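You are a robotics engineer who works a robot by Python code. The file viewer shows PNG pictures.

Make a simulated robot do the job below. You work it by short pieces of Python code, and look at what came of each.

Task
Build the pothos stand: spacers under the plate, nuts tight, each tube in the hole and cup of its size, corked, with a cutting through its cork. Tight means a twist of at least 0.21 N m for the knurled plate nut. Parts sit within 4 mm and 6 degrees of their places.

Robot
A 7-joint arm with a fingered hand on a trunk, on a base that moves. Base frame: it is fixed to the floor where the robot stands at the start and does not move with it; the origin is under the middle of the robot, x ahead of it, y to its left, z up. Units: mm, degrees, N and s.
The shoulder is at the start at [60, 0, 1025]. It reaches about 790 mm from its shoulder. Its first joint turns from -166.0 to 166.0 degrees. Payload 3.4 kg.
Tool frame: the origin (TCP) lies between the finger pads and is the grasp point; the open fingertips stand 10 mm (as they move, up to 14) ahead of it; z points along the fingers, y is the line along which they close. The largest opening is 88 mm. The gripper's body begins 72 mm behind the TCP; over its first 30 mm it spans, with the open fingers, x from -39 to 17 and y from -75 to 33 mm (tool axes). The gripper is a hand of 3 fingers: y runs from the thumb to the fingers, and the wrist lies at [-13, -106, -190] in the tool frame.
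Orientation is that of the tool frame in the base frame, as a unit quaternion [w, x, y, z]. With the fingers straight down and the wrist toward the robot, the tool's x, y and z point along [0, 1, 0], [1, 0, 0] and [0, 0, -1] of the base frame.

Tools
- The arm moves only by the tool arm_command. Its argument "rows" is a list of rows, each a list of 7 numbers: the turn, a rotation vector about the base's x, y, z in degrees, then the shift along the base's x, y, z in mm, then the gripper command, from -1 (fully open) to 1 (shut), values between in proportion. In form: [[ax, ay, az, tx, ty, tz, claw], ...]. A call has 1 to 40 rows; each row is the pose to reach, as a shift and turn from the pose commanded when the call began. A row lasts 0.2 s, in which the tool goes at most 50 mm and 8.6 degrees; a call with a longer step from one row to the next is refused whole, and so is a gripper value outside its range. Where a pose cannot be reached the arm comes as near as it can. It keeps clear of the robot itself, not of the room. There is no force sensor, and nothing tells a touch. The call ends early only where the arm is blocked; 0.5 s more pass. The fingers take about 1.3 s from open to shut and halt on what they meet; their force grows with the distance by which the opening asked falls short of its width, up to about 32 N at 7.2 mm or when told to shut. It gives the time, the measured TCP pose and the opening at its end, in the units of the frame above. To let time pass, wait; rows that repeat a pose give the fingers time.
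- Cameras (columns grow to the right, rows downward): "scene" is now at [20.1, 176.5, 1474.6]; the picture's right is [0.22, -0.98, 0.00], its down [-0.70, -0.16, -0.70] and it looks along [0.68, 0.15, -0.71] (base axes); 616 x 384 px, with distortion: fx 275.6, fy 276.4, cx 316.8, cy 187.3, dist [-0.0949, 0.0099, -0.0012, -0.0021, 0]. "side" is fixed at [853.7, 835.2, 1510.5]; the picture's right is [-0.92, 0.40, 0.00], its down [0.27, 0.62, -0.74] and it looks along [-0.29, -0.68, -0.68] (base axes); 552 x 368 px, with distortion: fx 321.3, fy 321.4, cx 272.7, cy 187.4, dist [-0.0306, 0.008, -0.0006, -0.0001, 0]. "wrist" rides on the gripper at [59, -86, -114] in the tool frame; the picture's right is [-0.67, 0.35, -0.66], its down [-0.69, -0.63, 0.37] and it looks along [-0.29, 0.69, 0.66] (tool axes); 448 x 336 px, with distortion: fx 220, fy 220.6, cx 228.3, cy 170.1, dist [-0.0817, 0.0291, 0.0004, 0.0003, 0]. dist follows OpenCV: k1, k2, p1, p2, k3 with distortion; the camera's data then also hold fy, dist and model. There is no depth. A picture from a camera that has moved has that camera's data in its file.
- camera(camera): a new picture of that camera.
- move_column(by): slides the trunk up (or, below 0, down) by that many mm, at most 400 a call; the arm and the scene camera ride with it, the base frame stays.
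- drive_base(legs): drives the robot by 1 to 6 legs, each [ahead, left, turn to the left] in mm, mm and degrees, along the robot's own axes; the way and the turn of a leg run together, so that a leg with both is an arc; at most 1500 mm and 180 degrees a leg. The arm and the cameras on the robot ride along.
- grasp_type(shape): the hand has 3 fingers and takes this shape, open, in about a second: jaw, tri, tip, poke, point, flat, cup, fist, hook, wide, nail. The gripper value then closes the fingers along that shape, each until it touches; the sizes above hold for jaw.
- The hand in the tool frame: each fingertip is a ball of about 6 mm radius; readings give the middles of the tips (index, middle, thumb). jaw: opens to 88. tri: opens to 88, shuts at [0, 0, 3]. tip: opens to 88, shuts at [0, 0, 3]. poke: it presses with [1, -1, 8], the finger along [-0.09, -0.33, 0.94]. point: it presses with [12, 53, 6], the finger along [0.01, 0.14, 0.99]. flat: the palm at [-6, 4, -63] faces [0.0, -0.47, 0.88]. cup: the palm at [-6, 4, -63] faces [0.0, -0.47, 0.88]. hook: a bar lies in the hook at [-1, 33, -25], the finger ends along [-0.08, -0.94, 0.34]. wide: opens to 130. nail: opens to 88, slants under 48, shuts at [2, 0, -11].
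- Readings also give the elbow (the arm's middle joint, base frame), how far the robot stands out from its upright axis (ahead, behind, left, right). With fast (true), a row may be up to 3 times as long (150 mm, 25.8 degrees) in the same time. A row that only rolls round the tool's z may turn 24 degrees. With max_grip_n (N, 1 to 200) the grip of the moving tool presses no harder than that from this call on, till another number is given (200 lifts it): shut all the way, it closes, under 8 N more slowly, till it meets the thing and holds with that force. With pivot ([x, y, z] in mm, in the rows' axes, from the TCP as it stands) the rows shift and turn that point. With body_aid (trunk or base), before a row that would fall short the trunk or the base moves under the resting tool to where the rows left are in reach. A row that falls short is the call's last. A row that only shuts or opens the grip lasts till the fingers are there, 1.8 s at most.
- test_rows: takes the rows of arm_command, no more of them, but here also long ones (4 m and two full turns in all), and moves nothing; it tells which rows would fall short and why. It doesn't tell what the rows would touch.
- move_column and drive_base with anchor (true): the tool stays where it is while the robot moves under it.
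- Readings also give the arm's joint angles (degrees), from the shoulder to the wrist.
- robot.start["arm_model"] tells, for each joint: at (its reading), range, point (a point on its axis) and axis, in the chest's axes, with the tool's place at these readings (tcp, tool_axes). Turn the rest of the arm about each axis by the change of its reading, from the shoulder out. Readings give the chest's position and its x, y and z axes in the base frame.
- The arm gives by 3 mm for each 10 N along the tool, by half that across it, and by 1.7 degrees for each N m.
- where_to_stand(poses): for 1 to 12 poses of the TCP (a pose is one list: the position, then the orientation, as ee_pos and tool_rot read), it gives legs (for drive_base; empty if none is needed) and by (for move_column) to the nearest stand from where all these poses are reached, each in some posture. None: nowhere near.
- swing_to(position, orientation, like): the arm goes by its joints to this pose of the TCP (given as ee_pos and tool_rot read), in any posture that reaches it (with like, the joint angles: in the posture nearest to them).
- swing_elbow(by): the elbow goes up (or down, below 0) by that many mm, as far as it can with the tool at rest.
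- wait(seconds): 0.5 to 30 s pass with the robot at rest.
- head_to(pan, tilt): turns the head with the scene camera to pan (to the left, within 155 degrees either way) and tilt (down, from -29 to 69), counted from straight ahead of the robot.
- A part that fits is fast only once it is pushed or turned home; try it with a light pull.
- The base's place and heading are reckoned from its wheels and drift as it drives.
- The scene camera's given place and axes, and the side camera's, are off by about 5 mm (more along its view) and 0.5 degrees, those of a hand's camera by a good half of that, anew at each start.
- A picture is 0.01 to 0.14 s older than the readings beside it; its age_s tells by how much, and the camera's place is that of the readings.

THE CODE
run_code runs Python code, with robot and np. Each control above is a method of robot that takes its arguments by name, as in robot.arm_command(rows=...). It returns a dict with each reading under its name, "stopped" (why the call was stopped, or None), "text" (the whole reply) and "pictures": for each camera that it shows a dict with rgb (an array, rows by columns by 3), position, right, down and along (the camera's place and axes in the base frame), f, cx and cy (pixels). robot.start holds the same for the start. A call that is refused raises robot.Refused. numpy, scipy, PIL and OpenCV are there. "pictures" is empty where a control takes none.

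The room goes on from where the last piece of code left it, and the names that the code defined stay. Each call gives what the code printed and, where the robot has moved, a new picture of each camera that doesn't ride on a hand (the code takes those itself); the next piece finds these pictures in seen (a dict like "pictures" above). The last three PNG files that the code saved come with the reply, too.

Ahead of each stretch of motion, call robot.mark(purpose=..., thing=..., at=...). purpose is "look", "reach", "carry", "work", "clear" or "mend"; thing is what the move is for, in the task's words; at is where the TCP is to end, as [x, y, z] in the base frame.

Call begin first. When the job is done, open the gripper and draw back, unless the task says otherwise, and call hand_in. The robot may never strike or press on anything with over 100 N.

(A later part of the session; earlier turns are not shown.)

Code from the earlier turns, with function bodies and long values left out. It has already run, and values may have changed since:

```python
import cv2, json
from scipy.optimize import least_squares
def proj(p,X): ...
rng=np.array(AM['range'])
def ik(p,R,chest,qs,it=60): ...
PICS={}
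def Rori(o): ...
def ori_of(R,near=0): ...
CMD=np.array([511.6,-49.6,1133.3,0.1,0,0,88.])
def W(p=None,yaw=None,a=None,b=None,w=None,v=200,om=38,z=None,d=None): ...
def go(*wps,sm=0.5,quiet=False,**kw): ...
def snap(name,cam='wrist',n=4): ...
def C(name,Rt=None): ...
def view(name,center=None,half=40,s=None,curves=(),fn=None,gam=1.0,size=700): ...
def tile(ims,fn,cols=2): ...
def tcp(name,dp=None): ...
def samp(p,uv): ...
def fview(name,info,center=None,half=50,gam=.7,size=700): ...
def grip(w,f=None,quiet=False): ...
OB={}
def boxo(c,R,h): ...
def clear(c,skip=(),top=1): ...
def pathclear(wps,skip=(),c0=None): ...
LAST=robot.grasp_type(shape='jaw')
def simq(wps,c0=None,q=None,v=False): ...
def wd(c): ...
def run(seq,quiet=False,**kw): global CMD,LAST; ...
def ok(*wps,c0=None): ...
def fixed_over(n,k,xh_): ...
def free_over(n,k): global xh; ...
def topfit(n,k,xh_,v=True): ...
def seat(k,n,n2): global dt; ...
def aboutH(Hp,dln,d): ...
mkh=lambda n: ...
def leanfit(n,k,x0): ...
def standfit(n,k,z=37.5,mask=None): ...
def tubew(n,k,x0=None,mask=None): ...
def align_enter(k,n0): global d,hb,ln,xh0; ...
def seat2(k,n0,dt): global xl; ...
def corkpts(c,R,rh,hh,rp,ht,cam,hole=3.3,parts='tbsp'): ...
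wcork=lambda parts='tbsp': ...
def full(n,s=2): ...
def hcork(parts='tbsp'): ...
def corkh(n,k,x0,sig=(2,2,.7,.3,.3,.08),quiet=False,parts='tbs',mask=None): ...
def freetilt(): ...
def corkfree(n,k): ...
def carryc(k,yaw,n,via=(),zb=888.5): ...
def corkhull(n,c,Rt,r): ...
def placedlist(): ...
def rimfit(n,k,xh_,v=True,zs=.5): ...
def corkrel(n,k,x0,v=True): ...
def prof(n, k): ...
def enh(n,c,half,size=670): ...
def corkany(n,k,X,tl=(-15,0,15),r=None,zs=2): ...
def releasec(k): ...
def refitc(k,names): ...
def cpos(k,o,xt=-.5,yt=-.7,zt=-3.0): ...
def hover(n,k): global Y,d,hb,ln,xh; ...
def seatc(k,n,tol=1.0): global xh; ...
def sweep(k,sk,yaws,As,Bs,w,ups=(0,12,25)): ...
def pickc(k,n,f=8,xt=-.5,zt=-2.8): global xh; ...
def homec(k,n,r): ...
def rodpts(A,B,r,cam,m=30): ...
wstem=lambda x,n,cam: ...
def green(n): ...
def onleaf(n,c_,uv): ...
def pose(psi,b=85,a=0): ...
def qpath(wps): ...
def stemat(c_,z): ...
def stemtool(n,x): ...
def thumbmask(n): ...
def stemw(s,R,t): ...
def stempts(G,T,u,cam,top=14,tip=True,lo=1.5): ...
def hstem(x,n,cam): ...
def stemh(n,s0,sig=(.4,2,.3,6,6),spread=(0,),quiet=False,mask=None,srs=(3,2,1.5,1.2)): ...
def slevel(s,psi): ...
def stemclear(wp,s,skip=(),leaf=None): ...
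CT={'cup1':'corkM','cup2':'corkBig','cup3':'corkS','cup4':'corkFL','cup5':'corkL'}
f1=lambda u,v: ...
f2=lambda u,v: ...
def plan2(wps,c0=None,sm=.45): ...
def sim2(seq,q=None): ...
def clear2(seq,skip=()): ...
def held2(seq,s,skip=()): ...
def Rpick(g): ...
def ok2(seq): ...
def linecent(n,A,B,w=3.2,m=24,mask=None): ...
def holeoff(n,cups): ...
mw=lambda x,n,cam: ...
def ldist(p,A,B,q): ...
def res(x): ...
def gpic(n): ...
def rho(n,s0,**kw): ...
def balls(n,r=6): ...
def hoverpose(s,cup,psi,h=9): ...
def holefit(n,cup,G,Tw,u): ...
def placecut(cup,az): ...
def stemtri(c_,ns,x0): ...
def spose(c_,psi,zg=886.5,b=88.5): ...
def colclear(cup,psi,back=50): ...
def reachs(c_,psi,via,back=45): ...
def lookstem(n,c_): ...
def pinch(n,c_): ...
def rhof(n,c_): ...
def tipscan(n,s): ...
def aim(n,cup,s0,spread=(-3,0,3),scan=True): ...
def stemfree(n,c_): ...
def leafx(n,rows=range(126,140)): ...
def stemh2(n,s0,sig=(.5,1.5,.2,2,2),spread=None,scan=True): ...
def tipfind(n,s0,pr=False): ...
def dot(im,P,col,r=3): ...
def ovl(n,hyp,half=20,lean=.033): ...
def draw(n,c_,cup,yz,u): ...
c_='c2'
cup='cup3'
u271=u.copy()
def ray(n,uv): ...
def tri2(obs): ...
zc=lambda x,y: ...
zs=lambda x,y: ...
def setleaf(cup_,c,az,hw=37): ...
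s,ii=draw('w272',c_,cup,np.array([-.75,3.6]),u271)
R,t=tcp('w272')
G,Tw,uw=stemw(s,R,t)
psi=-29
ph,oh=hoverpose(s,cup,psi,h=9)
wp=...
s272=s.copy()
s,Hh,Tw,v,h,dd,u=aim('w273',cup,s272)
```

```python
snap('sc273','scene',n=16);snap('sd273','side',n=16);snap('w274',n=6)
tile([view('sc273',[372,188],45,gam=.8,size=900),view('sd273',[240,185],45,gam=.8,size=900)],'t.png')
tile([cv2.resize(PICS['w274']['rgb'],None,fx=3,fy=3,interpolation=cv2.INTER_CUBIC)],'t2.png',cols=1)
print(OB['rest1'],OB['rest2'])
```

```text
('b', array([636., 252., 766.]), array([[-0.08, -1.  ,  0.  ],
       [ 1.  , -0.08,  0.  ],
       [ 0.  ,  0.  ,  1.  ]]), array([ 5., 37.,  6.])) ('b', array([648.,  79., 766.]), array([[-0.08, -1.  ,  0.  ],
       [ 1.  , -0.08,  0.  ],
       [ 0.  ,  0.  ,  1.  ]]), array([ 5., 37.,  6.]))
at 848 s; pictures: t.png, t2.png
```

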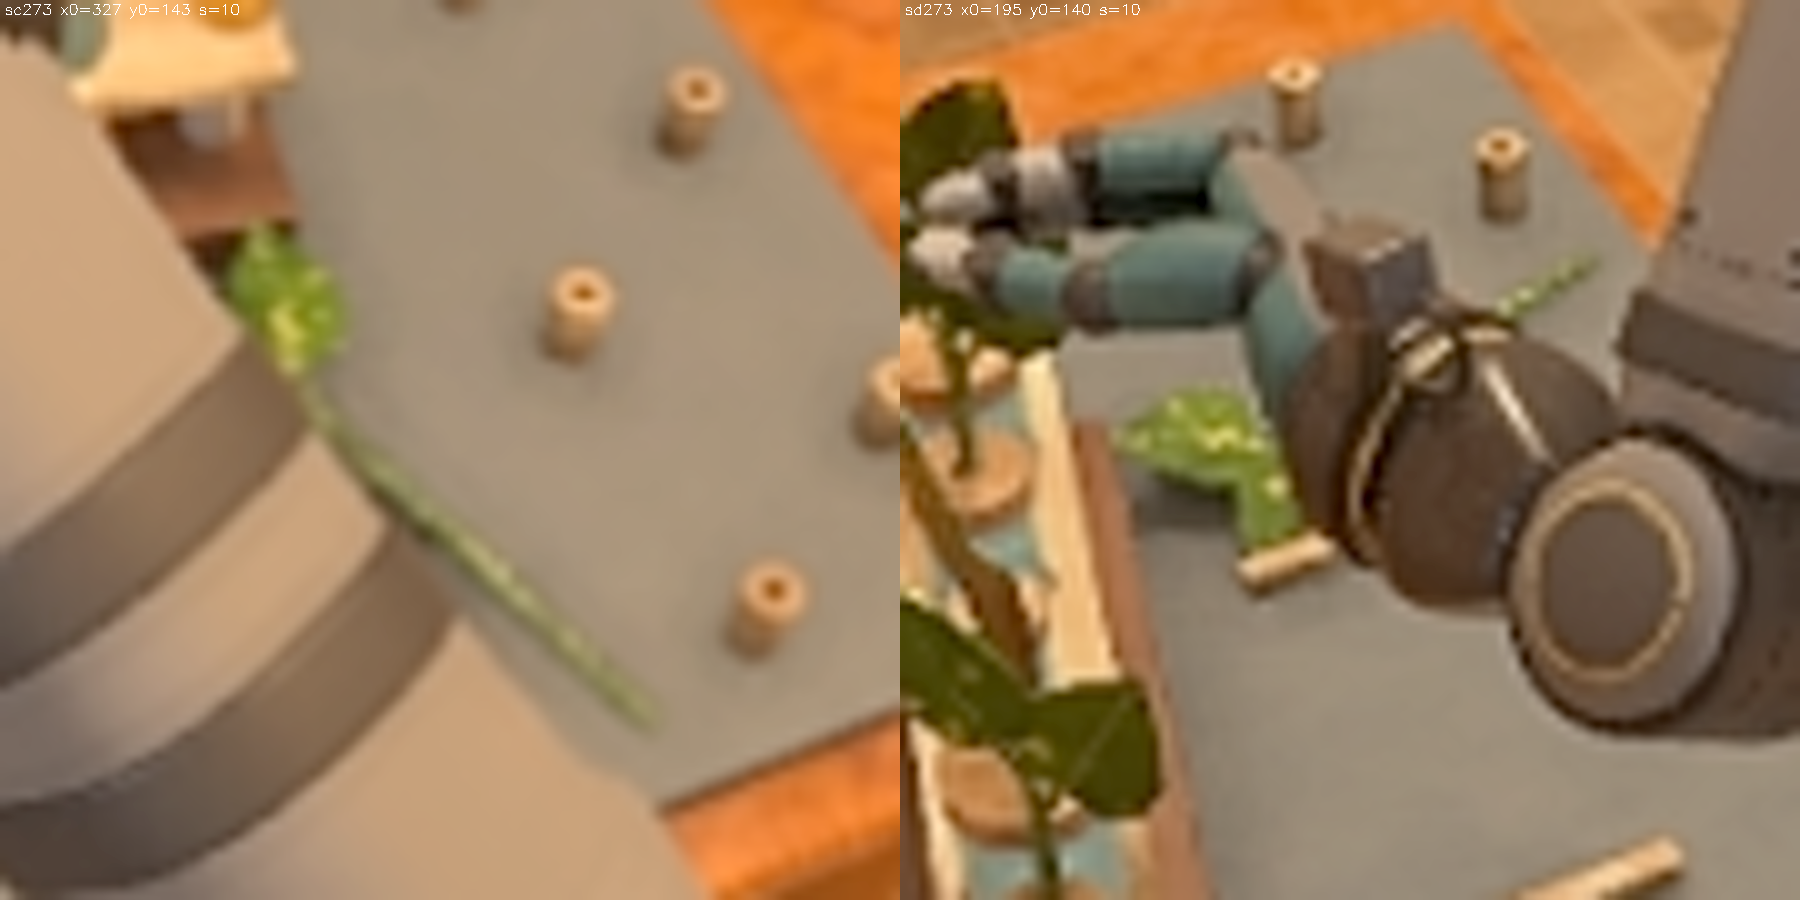

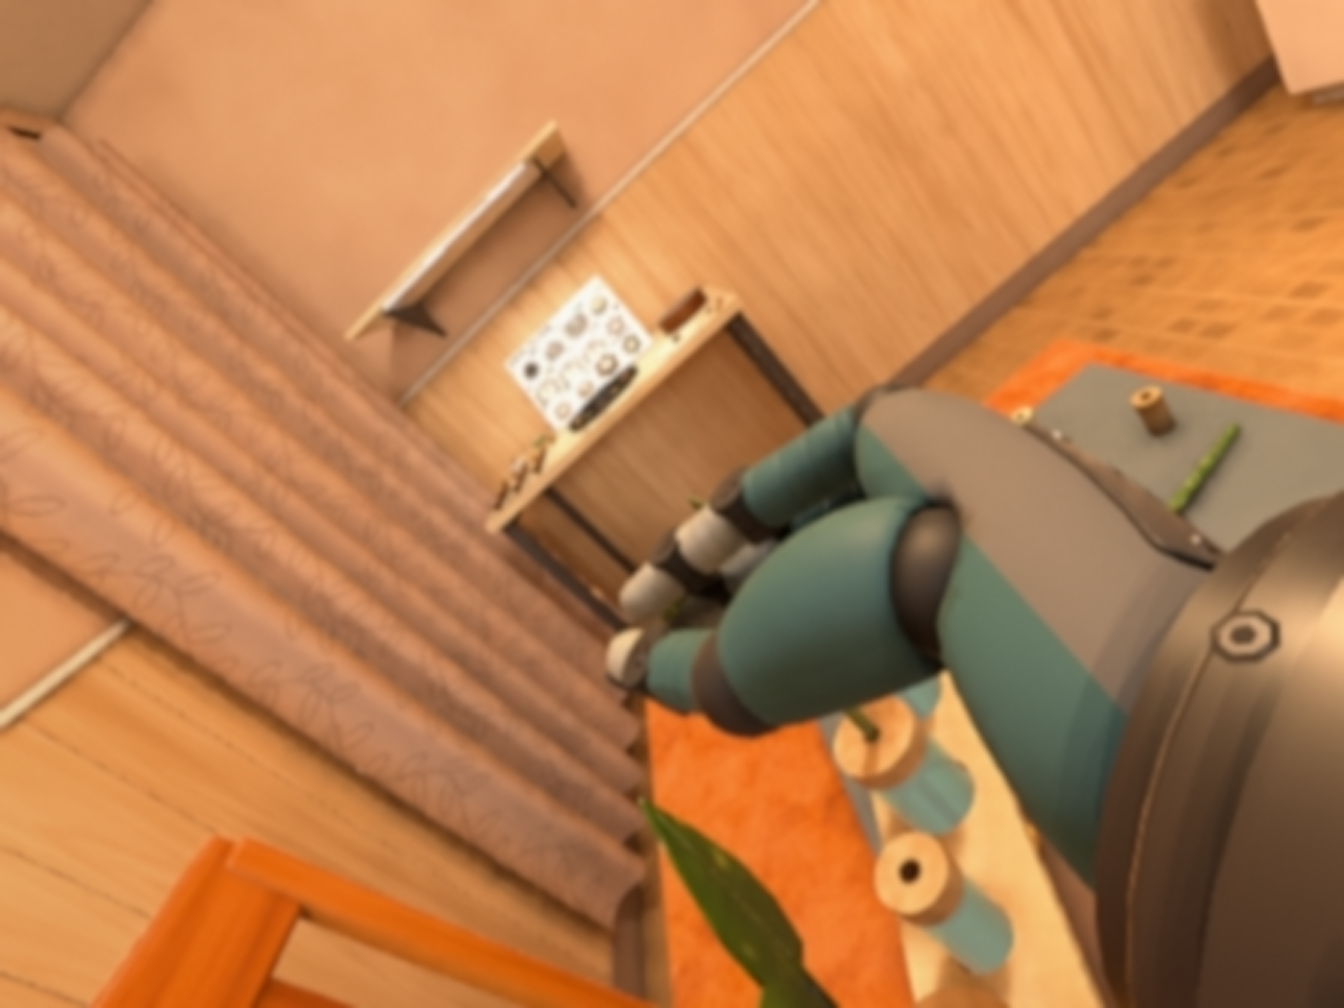

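```python
zc=lambda x,y:(327+x/10-.5,143+y/10-.5);zs=lambda x,y:(195+(x-900)/10-.5,140+y/10-.5);zw=lambda x,y:(x/3-.5,y/3-.5)
print('cut end',tri2([('sc273',zc(655,722)),('sd273',zs(1597,262)),('w274',zw(1237,426))]))
print('leaf tip',tri2([('sc273',zc(265,222)),('sd273',zs(1112,440))]))
def cl(n,a,b,m=20,w=3.5):
    p=C(n);u=np.linspace(a,b,m);t=(u[-1]-u[0]);t/=np.linalg.norm(t);nn=np.array([t[1],-t[0]]);ss=np.arange(-w,w+.01,.2);out=[]
    for ui in u:
        I=samp(p,ui+ss[:,None]*nn).astype(float)+4;g=I[:,1]/I[:,2];g=np.clip(g-np.percentile(g,25)-.02,0,None);out.append(ui+nn*(g**2*ss).sum()/(g**2).sum())
    return np.array(out)
obs={'sc273':cl('sc273',np.array(zc(640,708)),np.array(zc(365,468)),30),'sd273':cl('sd273',np.array(zs(1588,268)),np.array(zs(1515,305)),10,3),'w274':cl('w274',np.array(zw(1232,434)),np.array(zw(1182,500)),20,4)}
def f(x):
    A=x[:3];d=np.array([np.cos(x[3])*np.cos(x[4]),np.sin(x[3])*np.cos(x[4]),np.sin(x[4])]);B=A+130*d
    return np.concatenate([ldist(C(n),A,B,q)/.3 for n,q in obs.items()]+[(proj(C(n),A)[0]-uv)/.7 for n,uv in(('sc273',zc(652,720)),('sd273',zs(1595,263)),('w274',zw(1236,428)))]+[[(A[2]-763.6)/.7]])
r_=least_squares(f,[520,-30,764,.3,.05]);x=r_.x;print(x[:3],np.degrees(x[3:]),np.abs(r_.fun).mean())
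A=x[:3];dS=np.array([np.cos(x[3])*np.cos(x[4]),np.sin(x[3])*np.cos(x[4]),np.sin(x[4])]);print('grip pt',A+124*dS,'junction',A+145*dS)
ims=[]
for n,c,hf in(('sc273',[372,188],45),('sd273',[240,185],45)):
    im=view(n,c,hf,gam=.8,size=900);o_=np.array(c)-hf
    for k in range(0,146,12):
        q=proj(C(n),A+k*dS)[0];cv2.circle(im,tuple(np.round((q-o_+.5)*10-.5).astype(int).tolist()),3,(255,0,0),-1)
    ims.append(im)
tile(ims,'t.png')
```

```text
cut end (array([511. , -34.4, 763.8]), [array([ 0.1, -0.1]), array([-0.2, -0.5]), array([1.3, 0.7])])
leaf tip (array([709.1,  20.4, 787.7]), [array([-0.1,  0.1]), array([-0.1, -0.1])])
[512.22 -35.07 763.92] [36.5  18.52] 1.2949728129858067
grip pt [606.74  34.87 803.31] junction [622.74  46.71 809.98]
at 848 s; pictures: t.png
```

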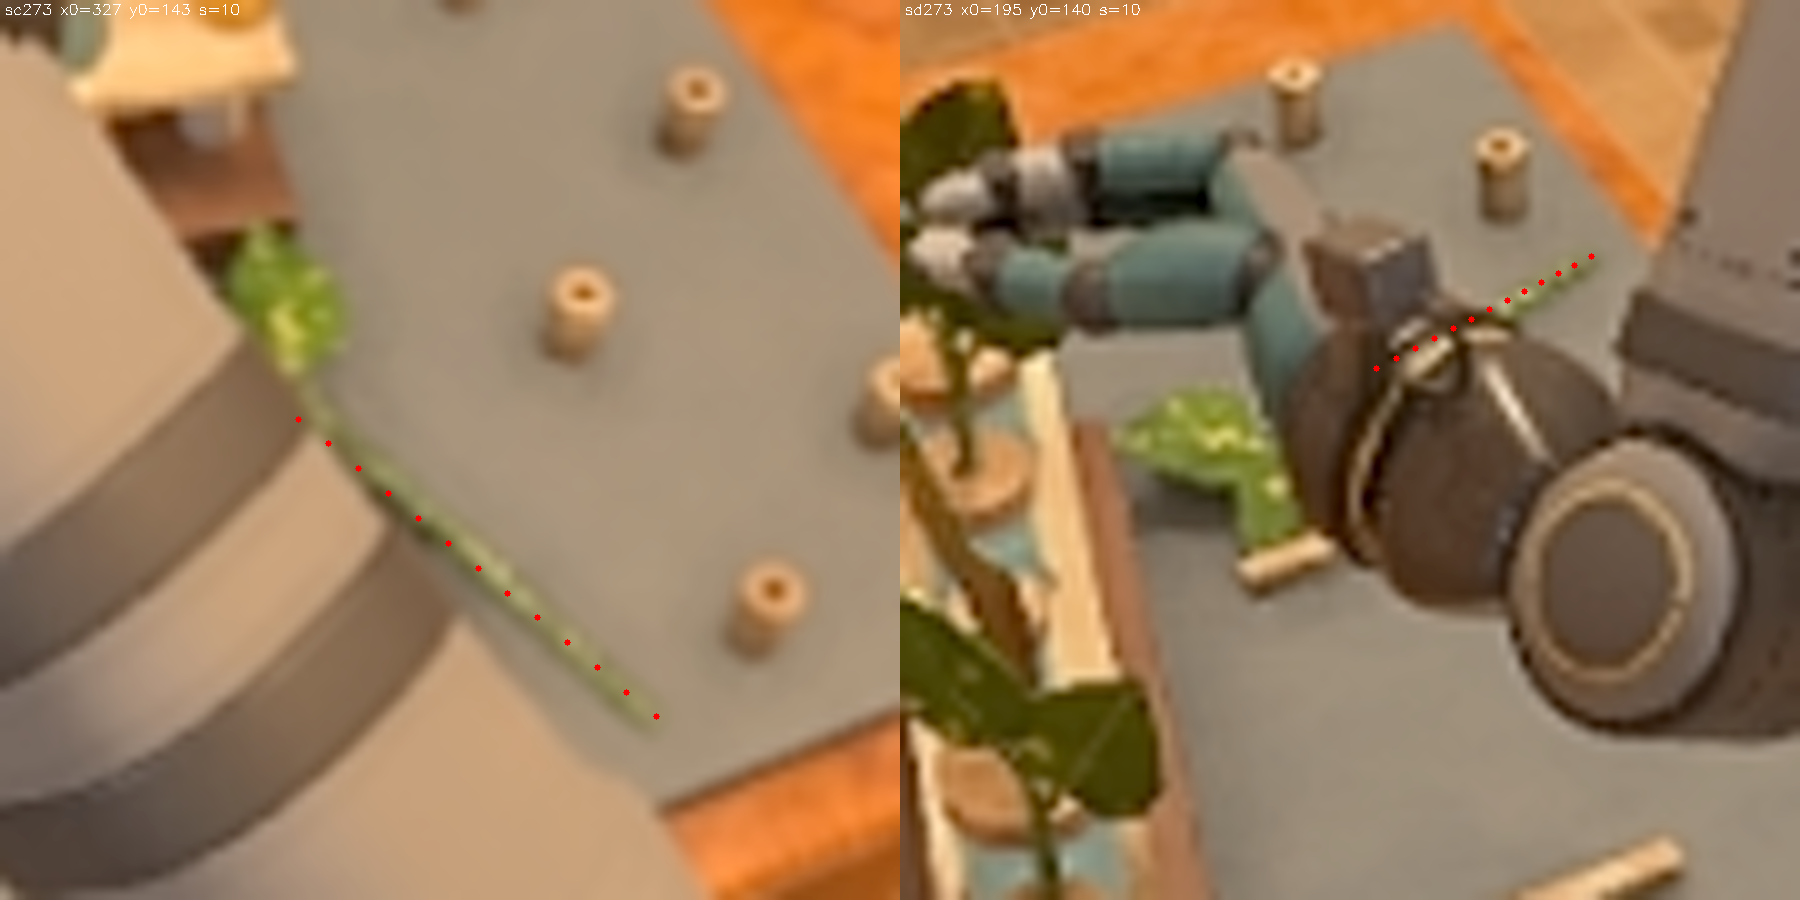

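```python
A=np.array([511.3,-34.5,763.7])
o_,d=ray('sc273',zc(335,440))
for z_ in(763.6,768,772,776,780,790):
    J=o_+d*(z_-o_[2])/d[2];e=(J-A)/np.linalg.norm(J-A);L=np.array([709.1,20.4,787.7])-A
    print(J.round(1),'len %.1f'%np.linalg.norm(J-A),'az %.1f'%np.degrees(np.arctan2(e[1],e[0])),'leaf along %.1f across %.1f'%(L@e,np.linalg.norm(L-(L@e)*e)),[np.round(np.mean(ldist(C(n),A,J,q)[-4:])-np.mean(ldist(C(n),A,J,q)[:4]),2) for n,q in obs.items()])
print(np.linalg.norm(np.array([798.4,219.3,997.2])-[785.8,253,794]))
tile([view('w274',[398,157],25,gam=.8,size=800),view('sc273',[366,190],20,gam=.8,size=800)],'t.png')
```

```text
[636.4  21.7 763.6] len 137.1 az 24.2 leaf along 202.9 across 39.3 [np.float64(0.09), np.float64(-0.16), np.float64(-0.88)]
[634.   23.3 768. ] len 135.7 az 25.2 leaf along 203.0 across 38.8 [np.float64(0.09), np.float64(-0.1), np.float64(-0.72)]
[631.8  24.7 772. ] len 134.6 az 26.2 leaf along 202.8 across 39.7 [np.float64(0.09), np.float64(-0.05), np.float64(-0.55)]
[629.7  26.2 776. ] len 133.6 az 27.1 leaf along 202.4 across 41.7 [np.float64(0.09), np.float64(0.01), np.float64(-0.38)]
[627.5  27.6 780. ] len 132.8 az 28.1 leaf along 201.8 across 44.8 [np.float64(0.09), np.float64(0.07), np.float64(-0.19)]
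[622.1  31.2 790. ] len 131.5 az 30.7 leaf along 198.9 across 56.0 [np.float64(0.09), np.float64(0.24), np.float64(0.37)]
206.36058247640224
at 848 s; pictures: t.png
```

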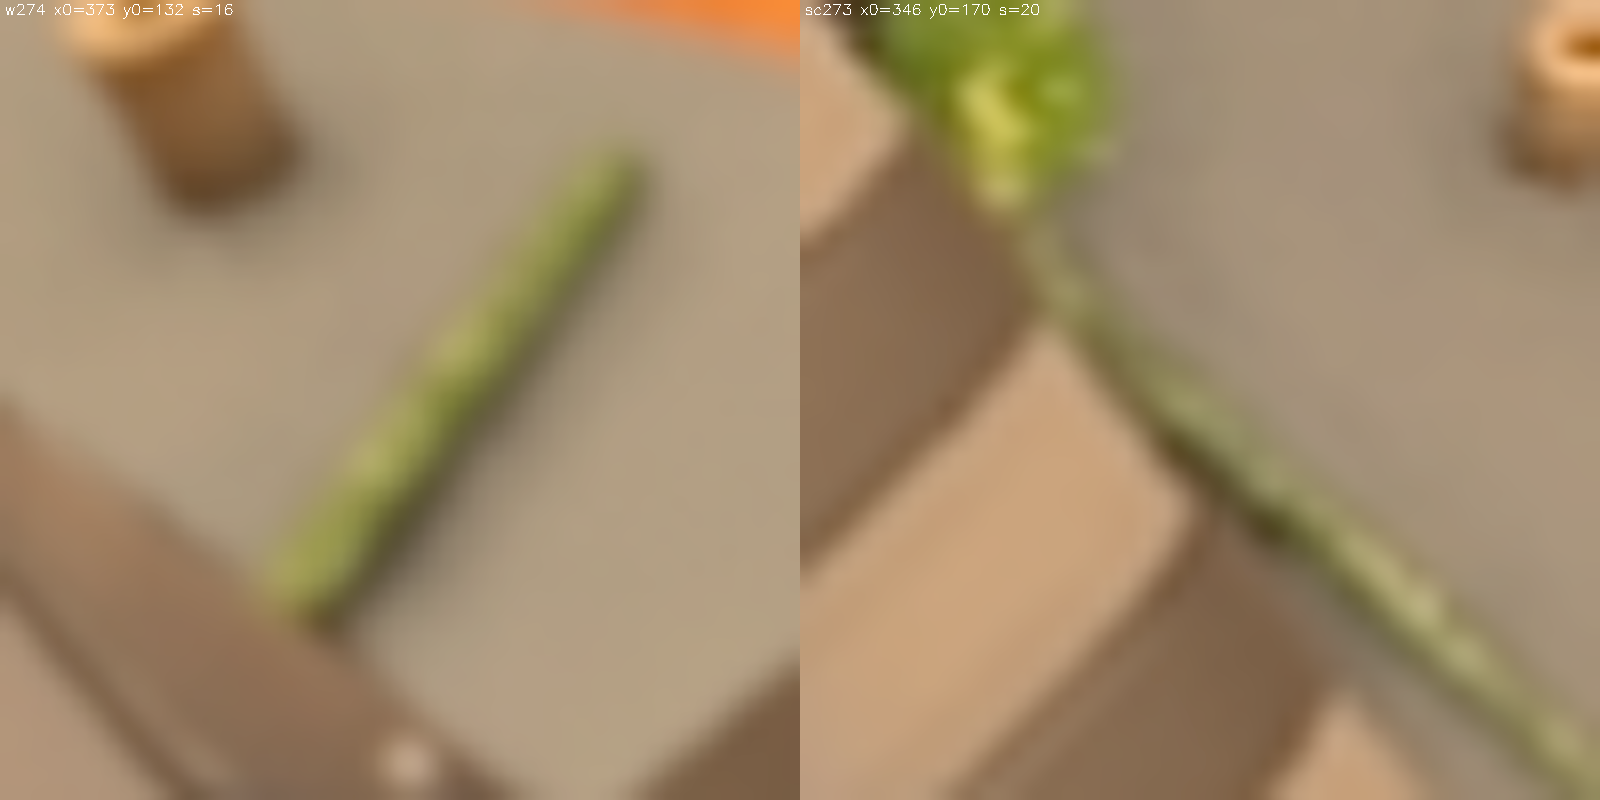

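```python
az=25.2;dS=np.array([np.cos(np.radians(az)),np.sin(np.radians(az)),.035]);dS/=np.linalg.norm(dS);Gp=A+122*dS;print(Gp)
for b_ in(0,10,20):
    o=np.array([az-90,0,b_]);print(b_,round(wd(np.r_[Gp,o])),round(wd(np.r_[Gp+[0,0,60],o])),clear(np.r_[Gp+[0,0,4],o,19],('mat',),top=3))
o=np.array([az-90,0,2.]);ph=Gp+[0,0,55]
seq=plan2([(np.array([690,185,1030.]),Rori([-112,0,72]),12,170,40),(np.array([640,70,930.]),Rori([-80,0,22]),19,190,40),(ph,Rori(o),19,120,40)])
print(len(seq),clear2(seq),sim2(seq),ok2(seq))
seq2=np.vstack([seq,plan2([(Gp+[0,0,3],None,None,60,40)],c0=seq[-1])]);print(sim2(seq2),ok2(seq2),rng)
```

```text
[621.62  17.41 767.97]
0 322 302 [(25.2, 'rest2', 7), (33.7, 'c3h', 3), (59.7, 'base', 0)]
10 301 278 [(26.0, 'rest2', 7), (33.3, 'c3h', 3), (64.2, 'base', 1)]
20 286 259 [(26.7, 'rest2', 7), (33.2, 'c3h', 3), (43.6, 'shelf', 14)]
18 ((26.9, 'cup4l', 4), array([ 744.,  196., 1029.])) (array([  7.,  31.,  -3., 132.,  75., -28., -23.]), 53, np.float64(0.0), 5) True
(array([  9.,  43.,  -2., 128.,  63., -31.,  -9.]), 53, np.float64(0.0), 5) True [[-164.  164.]
 [ -84.  118.]
 [-147.  147.]
 [   2.  147.]
 [-164.  164.]
 [-115.  115.]
 [-172.  172.]]
at 848 s; pictures: scene, side
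```

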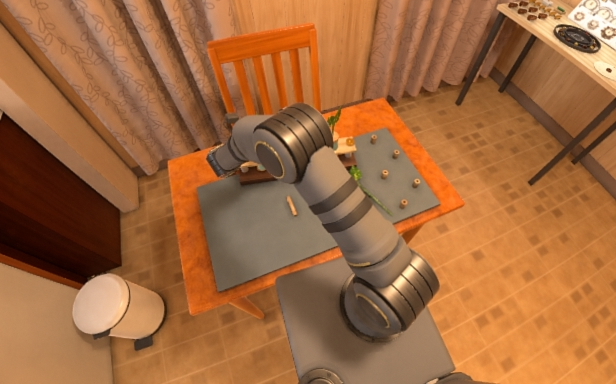

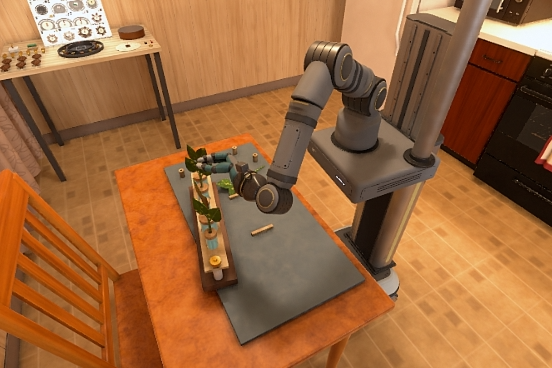

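```python
def trial(wps,v=False):
    seq=plan2(wps);q=np.array(LAST['joint angles']);chest=np.array(LAST['chest position']);qs=[]
    for c in seq:q,e=ik(c[:3],Rori(c[3:6]),chest,q);qs.append(q)
    qs=np.array(qs);print(len(seq),clear2(seq),sim2(seq),'elbow max %.0f'%qs[:,3].max(),'min |q6| %.0f'%np.abs(qs[:,5]).min(),'min wd',round(min(wd(c) for c in seq)))
    if v:print(np.c_[seq[:,:6].round(0),qs.round(0)])
    return seq
ph=Gp+[0,0,50]
seqA=trial([(np.array([705,195,1035.]),Rori([-119,0,70]),12,170,40),(np.array([670,40,930.]),Rori([-110,0,18]),19,190,40),(ph,Rori(o),19,120,40)],v=True)
seqB=trial([(np.array([700,195,1030.]),Rori([-122,0,72]),12,170,40),(np.array([665,20,900.]),Rori([-105,0,15]),19,190,40),(ph,Rori(o),19,120,40)])
```

```text
18 ((26.9, 'cup4l', 6), array([693., 140., 998.])) (array([ 13.,  32.,   2., 132.,  73., -31., -23.]), 53, np.float64(0.0), 15) elbow max 132 min |q6| 31 min wd 300
[[ 764.  201. 1029. -119.    3.   86.  -25.   46.    8.   94.   94.  -95.   51.]
 [ 747.  199. 1031. -119.    2.   81.  -24.   42.   10.  100.   97.  -94.   48.]
 [ 722.  195. 1032. -119.    1.   74.  -22.   35.   13.  106.  101.  -91.   43.]
 [ 706.  182. 1026. -118.   -0.   67.  -20.   30.   14.  112.  105.  -87.   38.]
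 [ 698.  162. 1013. -117.   -1.   59.  -16.   26.   15.  116.  107.  -81.   31.]
 [ 693.  140.  998. -116.   -1.   52.  -11.   23.   15.  119.  109.  -75.   24.]
 [ 688.  118.  983. -115.   -1.   44.   -7.   21.   14.  120.  111.  -69.   15.]
 [ 683.   96.  968. -113.   -1.   37.   -2.   20.   13.  121.  114.  -64.    5.]
 [ 678.   73.  953. -112.   -1.   29.    2.   21.   12.  120.  117.  -60.   -5.]
 [ 672.   53.  937. -110.   -0.   22.    6.   22.   11.  118.  119.  -57.  -16.]
 [ 666.   40.  921. -106.   -1.   17.    9.   24.   11.  119.  119.  -54.  -23.]
 [ 658.   35.  903.  -99.   -1.   14.   10.   24.   10.  122.  114.  -49.  -26.]
 [ 651.   31.  886.  -92.   -2.   12.   11.   25.    9.  125.  108.  -45.  -27.]
 [ 643.   27.  868.  -85.   -2.    9.   11.   26.    7.  127.  101.  -40.  -27.]
 [ 635.   24.  850.  -78.   -1.    7.   12.   28.    5.  129.   92.  -36.  -27.]
 [ 628.   20.  833.  -71.   -1.    4.   12.   30.    4.  131.   82.  -33.  -25.]
 [ 623.   18.  822.  -66.   -0.    3.   13.   32.    3.  131.   76.  -31.  -24.]
 [ 622.   17.  818.  -65.    0.    2.   13.   32.    2.  132.   73.  -31.  -23.]]
18 ((16.3, 'cup5l', 15), array([659.,  21., 889.])) (array([ 14.,  33.,   3., 132.,  73., -31., -23.]), 55, np.float64(0.0), 15) elbow max 132 min |q6| 31 min wd 300
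at 848 s; pictures: none, as the robot has not moved
```

```python
assert ok2(seqA)
robot.mark(purpose='mend',thing='cutting',at=Gp.tolist())
run(seqA)
snap('w275',n=6);snap('sc275','scene',n=12);snap('sd275','side',n=12)
tile([cv2.resize(PICS['w275']['rgb'],None,fx=3,fy=3,interpolation=cv2.INTER_CUBIC)],'t2.png',cols=1)
tile([view('sc275',[372,188],45,gam=.8,size=900),view('sd275',[240,185],45,gam=.8,size=900)],'t.png')
```

```text
pos [622.8  15.9 815.3] err [ 1.18 -1.51 -2.67] ori [-65.04   0.14   2.03] w 19.1 q [12.8, 33.1, 2.3, 131.1, 73.1, -30.4, -23.0] stop None
at 852 s; pictures: scene, side, t2.png, t.png
```

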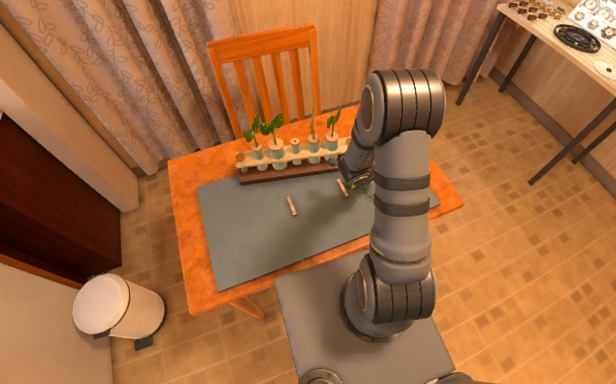

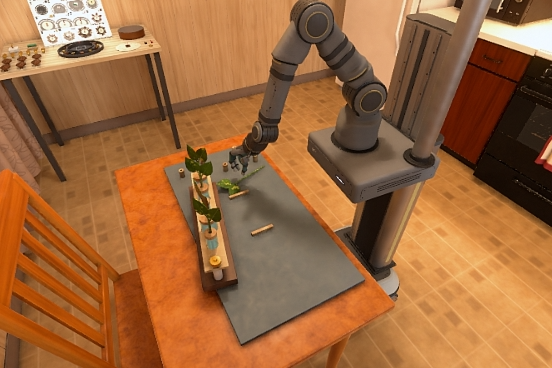

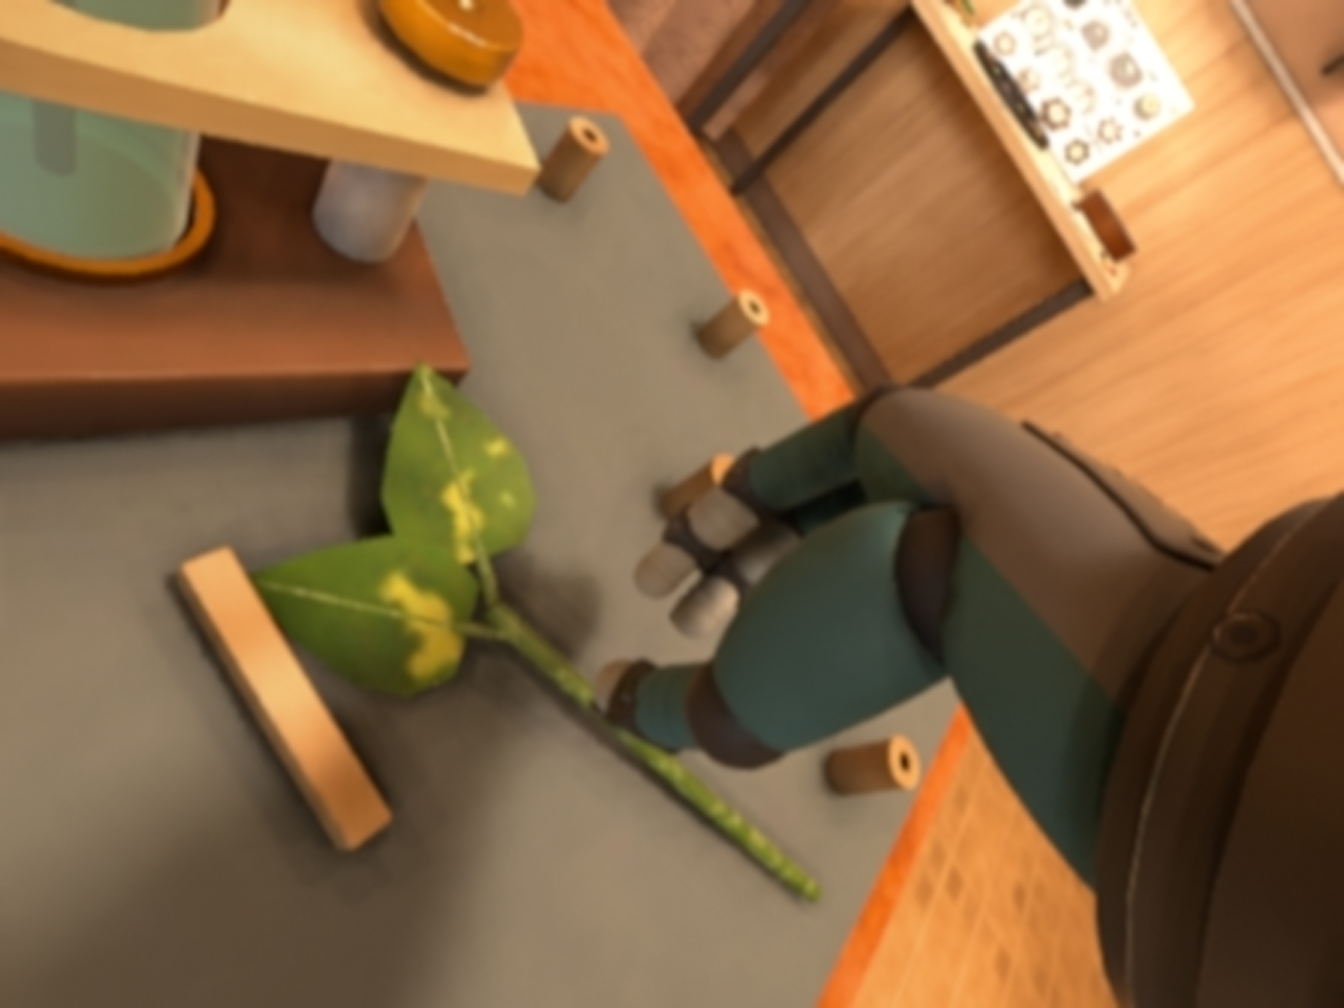

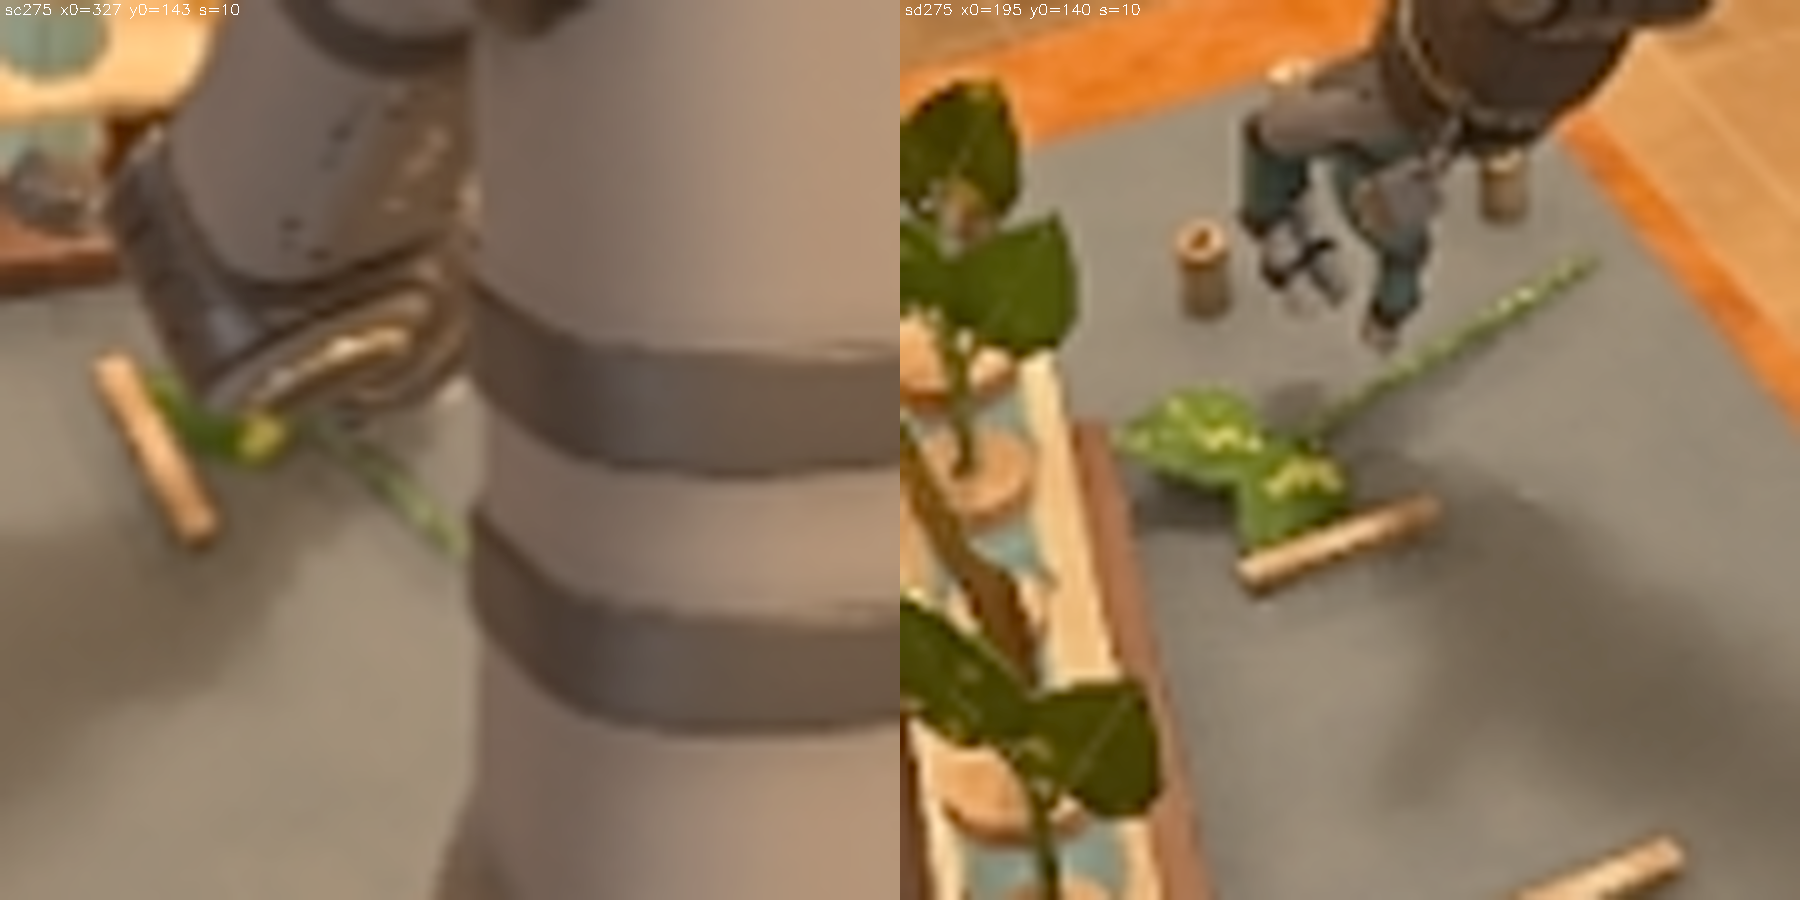

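```python
print('cut end',tri2([('sc273',zc(655,722)),('sd275',zs(1597,262)),('w275',zw(818,897))]))
print('leaf tip',tri2([('sc273',zc(265,222)),('sd275',zs(1112,440)),('w275',zw(423,364))]))
print('junction',tri2([('sc273',zc(318,422)),('w275',zw(495,612))]))
def cl2(n,a,b,m=20,w=4):
    p=C(n);u=np.linspace(a,b,m);t=(u[-1]-u[0]);t/=np.linalg.norm(t);nn=np.array([t[1],-t[0]]);ss=np.arange(-w,w+.01,.2);out=[]
    for ui in u:
        I=samp(p,ui+ss[:,None]*nn).astype(float)+4;g=I[:,1]-I[:,2]-.16*I[:,1];g=np.clip(g-np.percentile(g,20),0,None);g=np.clip(g/g.max()-.3,0,.4);out.append(ui+nn*(g*ss).sum()/g.sum())
    return np.array(out)
obs={'sc273':cl2('sc273',np.array(zc(640,708)),np.array(zc(365,468)),30,2.5),'sd275':cl2('sd275',np.array(zs(1588,268)),np.array(zs(1335,415)),30,2.5),
 'w275':np.vstack([cl2('w275',np.array(zw(805,885)),np.array(zw(660,765)),20,6),cl2('w275',np.array(zw(580,692)),np.array(zw(525,643)),10,7)])}
def f(x,ns):
    A=x[:3];d=np.array([np.cos(x[3])*np.cos(x[4]),np.sin(x[3])*np.cos(x[4]),np.sin(x[4])]);B=A+130*d
    return np.concatenate([ldist(C(n),A,B,obs[n])/(.3 if n[0]=='s' else .6) for n in ns]+[(proj(C(n),A)[0]-uv)/.7 for n,uv in(('sc273',zc(652,720)),('sd275',zs(1595,263)),('w275',zw(815,894)))]+[[(A[2]-763.6)/.7]])
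for ns in(['sc273','sd275','w275'],['sc273','w275'],['sd275','w275'],['sc273','sd275']):
    r_=least_squares(f,[511,-34,764,.45,.05],args=(ns,),loss='soft_l1');x=r_.x;dS=np.array([np.cos(x[3])*np.cos(x[4]),np.sin(x[3])*np.cos(x[4]),np.sin(x[4])]);print(ns,x[:3],np.degrees(x[3:]),np.abs(r_.fun).mean().round(2),'grip',x[:3]+124*dS)
```

```text
cut end (array([510.8, -34. , 762.8]), [array([-0.1,  0.2]), array([-0.1, -0.2]), array([-0.5,  0.1])])
leaf tip (array([709.9,  21.4, 788.7]), [array([-0.4, -0.2]), array([-0.3, -0.1]), array([1.5, 2.1])])
junction (array([645.9,  22.7, 762.6]), [array([ 0.3, -0.3]), array([-1.1,  1.2])])
['sc273', 'sd275', 'w275'] [512.49 -33.31 763.65] [24.17  3.21] 0.41 grip [625.45  17.38 770.59]
['sc273', 'w275'] [512.43 -33.3  763.5 ] [80.88 57.17] 0.33 grip [523.08  33.08 867.69]
['sd275', 'w275'] [512.46 -33.54 763.59] [24.04  2.97] 0.16 grip [625.55  16.91 770.01]
['sc273', 'sd275'] [512.47 -33.42 763.62] [26.15  5.28] 0.32 grip [623.3   21.   775.04]
at 852 s; pictures: none, as the robot has not moved
```

```python
print('left tip',tri2([('sc275',zc(148,372)),('sd275',zs(1252,562)),('w275',zw(249,578))]))
for nm,uv in(('left tip',zw(249,578)),('left lobe',zw(410,696)),('right lobe',zw(535,500))):
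    o_,d=ray('w275',uv)
    print(nm,[(o_+d*(z_-o_[2])/d[2]).round(1) for z_ in(761.5,766,772,778)])
r_=least_squares(f,[511,-34,764,.45,.05],args=(['sc273','sd275','w275'],),loss='soft_l1');x=r_.x;A=x[:3].copy();dS=np.array([np.cos(x[3])*np.cos(x[4]),np.sin(x[3])*np.cos(x[4]),np.sin(x[4])])
e2=np.cross([0,0,1],dS);e2/=np.linalg.norm(e2);e3=np.cross(dS,e2);M=np.array([dS,e2,e3])
o_,d=ray('w275',zw(423,364));Lr=o_+d*(788.7-o_[2])/d[2];print('right tip rel',M@(Lr-A))
for z_ in(761.5,766):
    o_,d=ray('w275',zw(249,578));print('left tip rel',M@(o_+d*(z_-o_[2])/d[2]-A));o_,d=ray('w275',zw(410,696));print('left lobe rel',M@(o_+d*(z_-o_[2])/d[2]-A))
o_,d=ray('w275',zw(497,612));print('junction rel',M@(o_+d*(772-o_[2])/d[2]-A));o_,d=ray('w275',zw(517,637));print('lower petiole rel',M@(o_+d*(771.5-o_[2])/d[2]-A))
for ps in(-50,-45,-40,-35,-30):print(ps,colclear('cup3',ps))
```

```text
left tip (array([678.4,  72.8, 765.2]), [array([-0.5,  0.3]), array([-0. , -0.1]), array([ 2.4, -1.5])])
left tip [array([678.9,  73.6, 761.5]), array([677.7,  74.7, 766. ]), array([676.2,  76.2, 772. ]), array([674.7,  77.8, 778. ])]
left lobe [array([636.8,  52.6, 761.5]), array([636.8,  54.3, 766. ]), array([636.7,  56.5, 772. ]), array([636.7,  58.8, 778. ])]
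right lobe [array([673.2, -10.3, 761.5]), array([672.2,  -6.9, 766. ]), array([670.9,  -2.5, 772. ]), array([669.5,   2. , 778. ])]
right tip rel [205.51 -31.38  13.58]
left tip rel [195.13  29.41 -13.08]
left lobe rel [148.24  27.45 -10.46]
left tip rel [194.8   30.92  -8.56]
left lobe rel [149.15  29.    -6.  ]
junction rel [145.91  -0.37   0.19]
lower petiole rel [137.34   1.14   0.17]
-50 ((-11.9, 'cup1l', 12), 554)
-45 ((-3.7, 'cup1l', 15), 537)
-40 ((4.3, 'cup1l', 15), 519)
-35 ((10.9, 'cup2l', 6), 502)
-30 ((11.6, 'cup2l', 6), 484)
at 852 s; pictures: none, as the robot has not moved
```

```python
rl=np.radians(10);zt=-e3*np.cos(rl)+e2*np.sin(rl);Rg=np.c_[dS,np.cross(zt,dS),zt];o=ori_of(Rg,CMD[3]);Gp=A+122.5*dS
p=Gp-Rg@[0,-.5,2.6]-[.5,-1,-2.3];print(o,p)
wp=[W(p-25*zt,*o,w=13,v=60,om=20),W(p-3*zt,v=35)]
print(pathclear(wp,skip=('mat',)),clear(np.r_[p+[.5,-1,-2.3],o,13]),simq(wp),ok(*wp))
go(*wp,sm=.35)
snap('w276',n=5);snap('sd276','side',n=12)
R,t=tcp('w276');g=R.T@(Gp-t);T=R.T@(A-dS*0-t);print('expected',g,T,'rho',.8*g[1]-.6*g[2],LAST['fingertips'])
s,ii=stemh('w276',[g[1],g[2],*T],sig=(1.5,1.5,2,2,2),spread=(-2,0,2),srs=(3,2,1.5));print('rho',.8*s[0]-.6*s[1])
tile([fview('w276',ii,[245,235],85,size=850),view('sd276',[245,178],25,gam=.8,size=850)],'t.png')
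```

```text
[-65.27   9.98   3.26] [623.84  16.85 775.27]
((29.2, 'c3h', 3), array([624.,  16., 778., -65.,  10.,   3.,  13.])) (-2.4, 'mat', 5) (array([ 18.,  40.,   2., 125.,  75., -20., -27.]), 19, np.float64(0.0)) True
pos [624.1  16.4 776.8] err [ 0.19  0.1  -1.42] ori [-65.21  10.02   3.62] w 15.5 q [17.6, 40.2, 1.6, 124.6, 74.0, -19.7, -26.7] stop None
expected [-0.38  0.17  6.44] [-122.87    0.02    5.83] rho -3.7267278781266038 [[5.1, 12.8, 4.0], [-8.8, 12.8, 2.6], [0.2, -15.0, 1.8]]
w276 stem in tool [  -0.2    6.1 -121.5   -1.7    5.2] score 65/83
rho -3.828690841026687
at 854 s; pictures: scene, side, t.png
```

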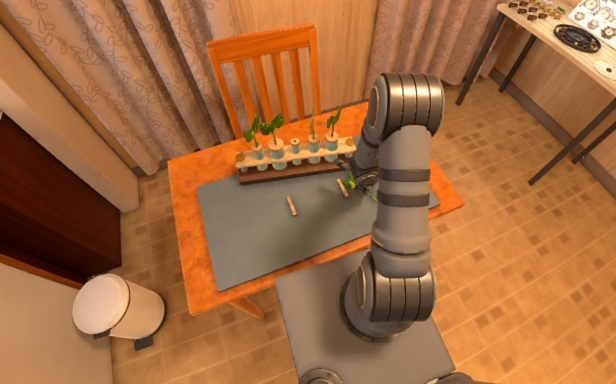

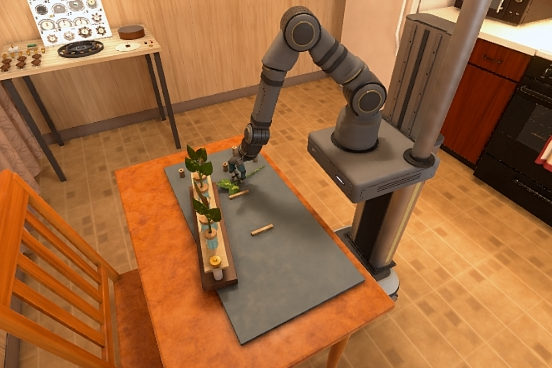

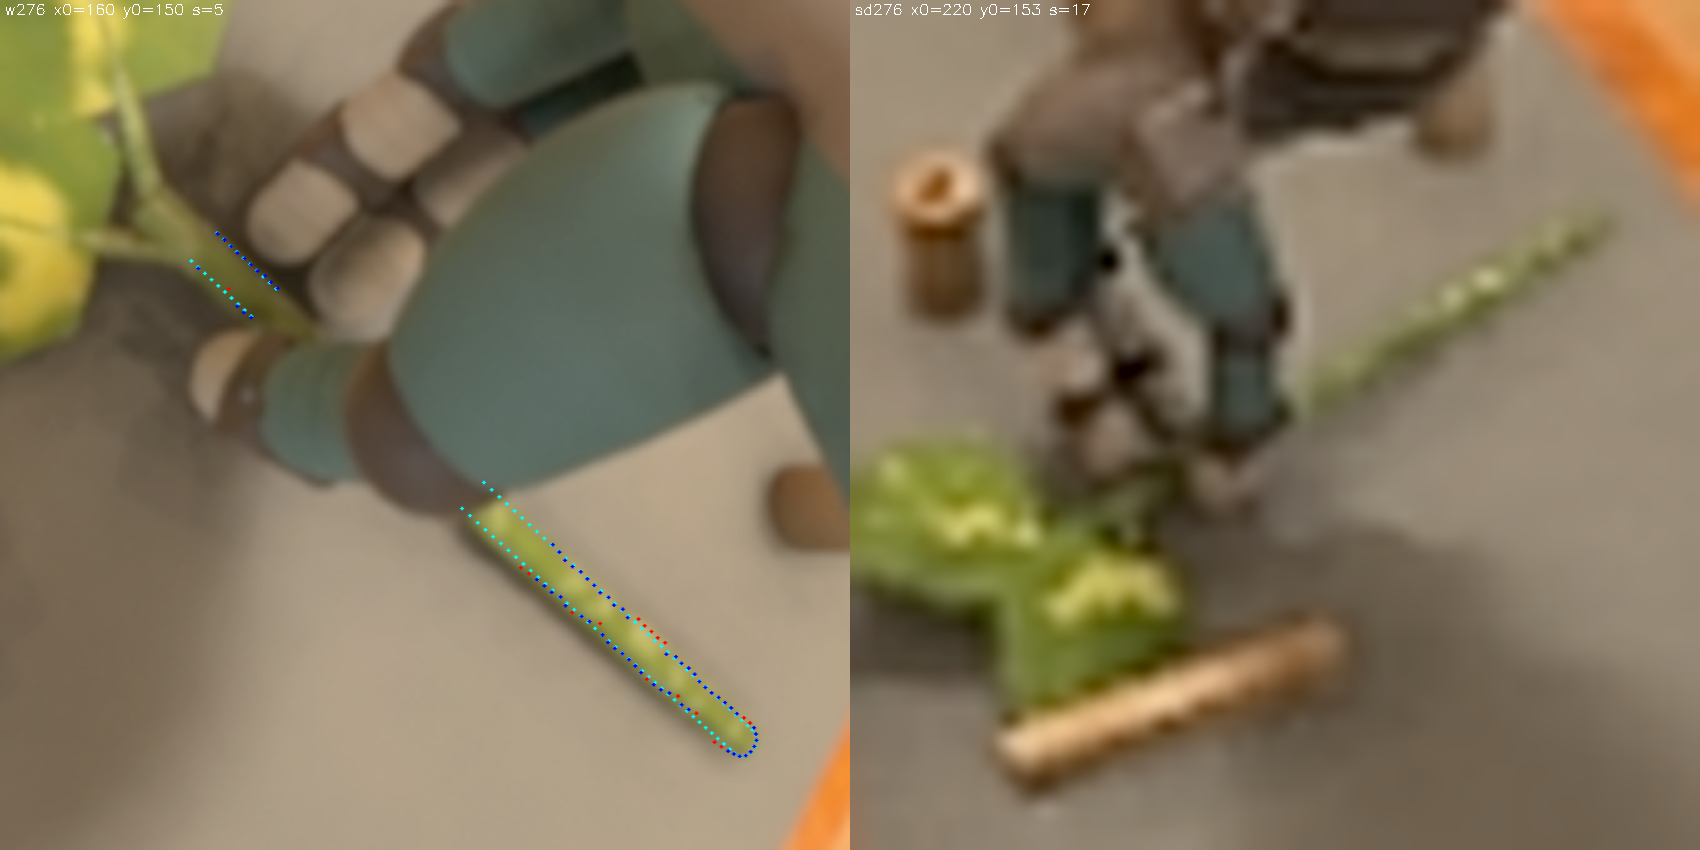

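```python
go(W(d=Rori(CMD[3:6])@[0,.3,3.2],v=14),sm=.2)
snap('w277',n=3);s,ii=stemh('w277',s-[0,3.2,0,0,3.2],sig=(1.5,1.5,2,2,2),spread=(-2,0,2),srs=(3,2,1.5));r=.8*s[0]-.6*s[1];print('rho',r)
if abs(r+2.1)<.9:
    grip(2.5,4)
    snap('w278',n=3);s,ii=stemh('w278',s,sig=(1.5,1.5,2,2,2),spread=(-2,0,2),srs=(3,2,1.5));r=.8*s[0]-.6*s[1]
    ft=np.array(LAST['fingertips']);yc=(ft[2,1]+.64*ft[0,1]+.36*ft[1,1])/2;yc=.75*yc-.15;print('rho',r,'y',yc,'z',(.8*yc-r)/.6)
    tile([fview('w278',ii,[245,235],85,size=850),view('w278',[213,208],24,gam=.6,size=816)],'t.png')
```

```text
pos [624.2  14.7 772.6] err [ 0.24 -1.91 -2.42] ori [-65.23   9.93   3.48] w 15.7 q [17.7, 40.9, 1.7, 124.2, 73.3, -20.0, -25.9] stop None
w277 stem in tool [  -1.1    3.1 -120.1   -3.     1.6] score 67/82
rho -2.723232349263752
grip 6.8 [[5.9, 7.1, 1.9], [-9.6, 6.3, 1.6], [0.1, -6.0, 1.1]]
w278 stem in tool [   1.2    0.9 -119.6   -6.8    4. ] score 57/86
rho 0.4219371475039798 y 0.15449999999999978 z -0.4972285791733
at 856 s; pictures: scene, side, t.png
```

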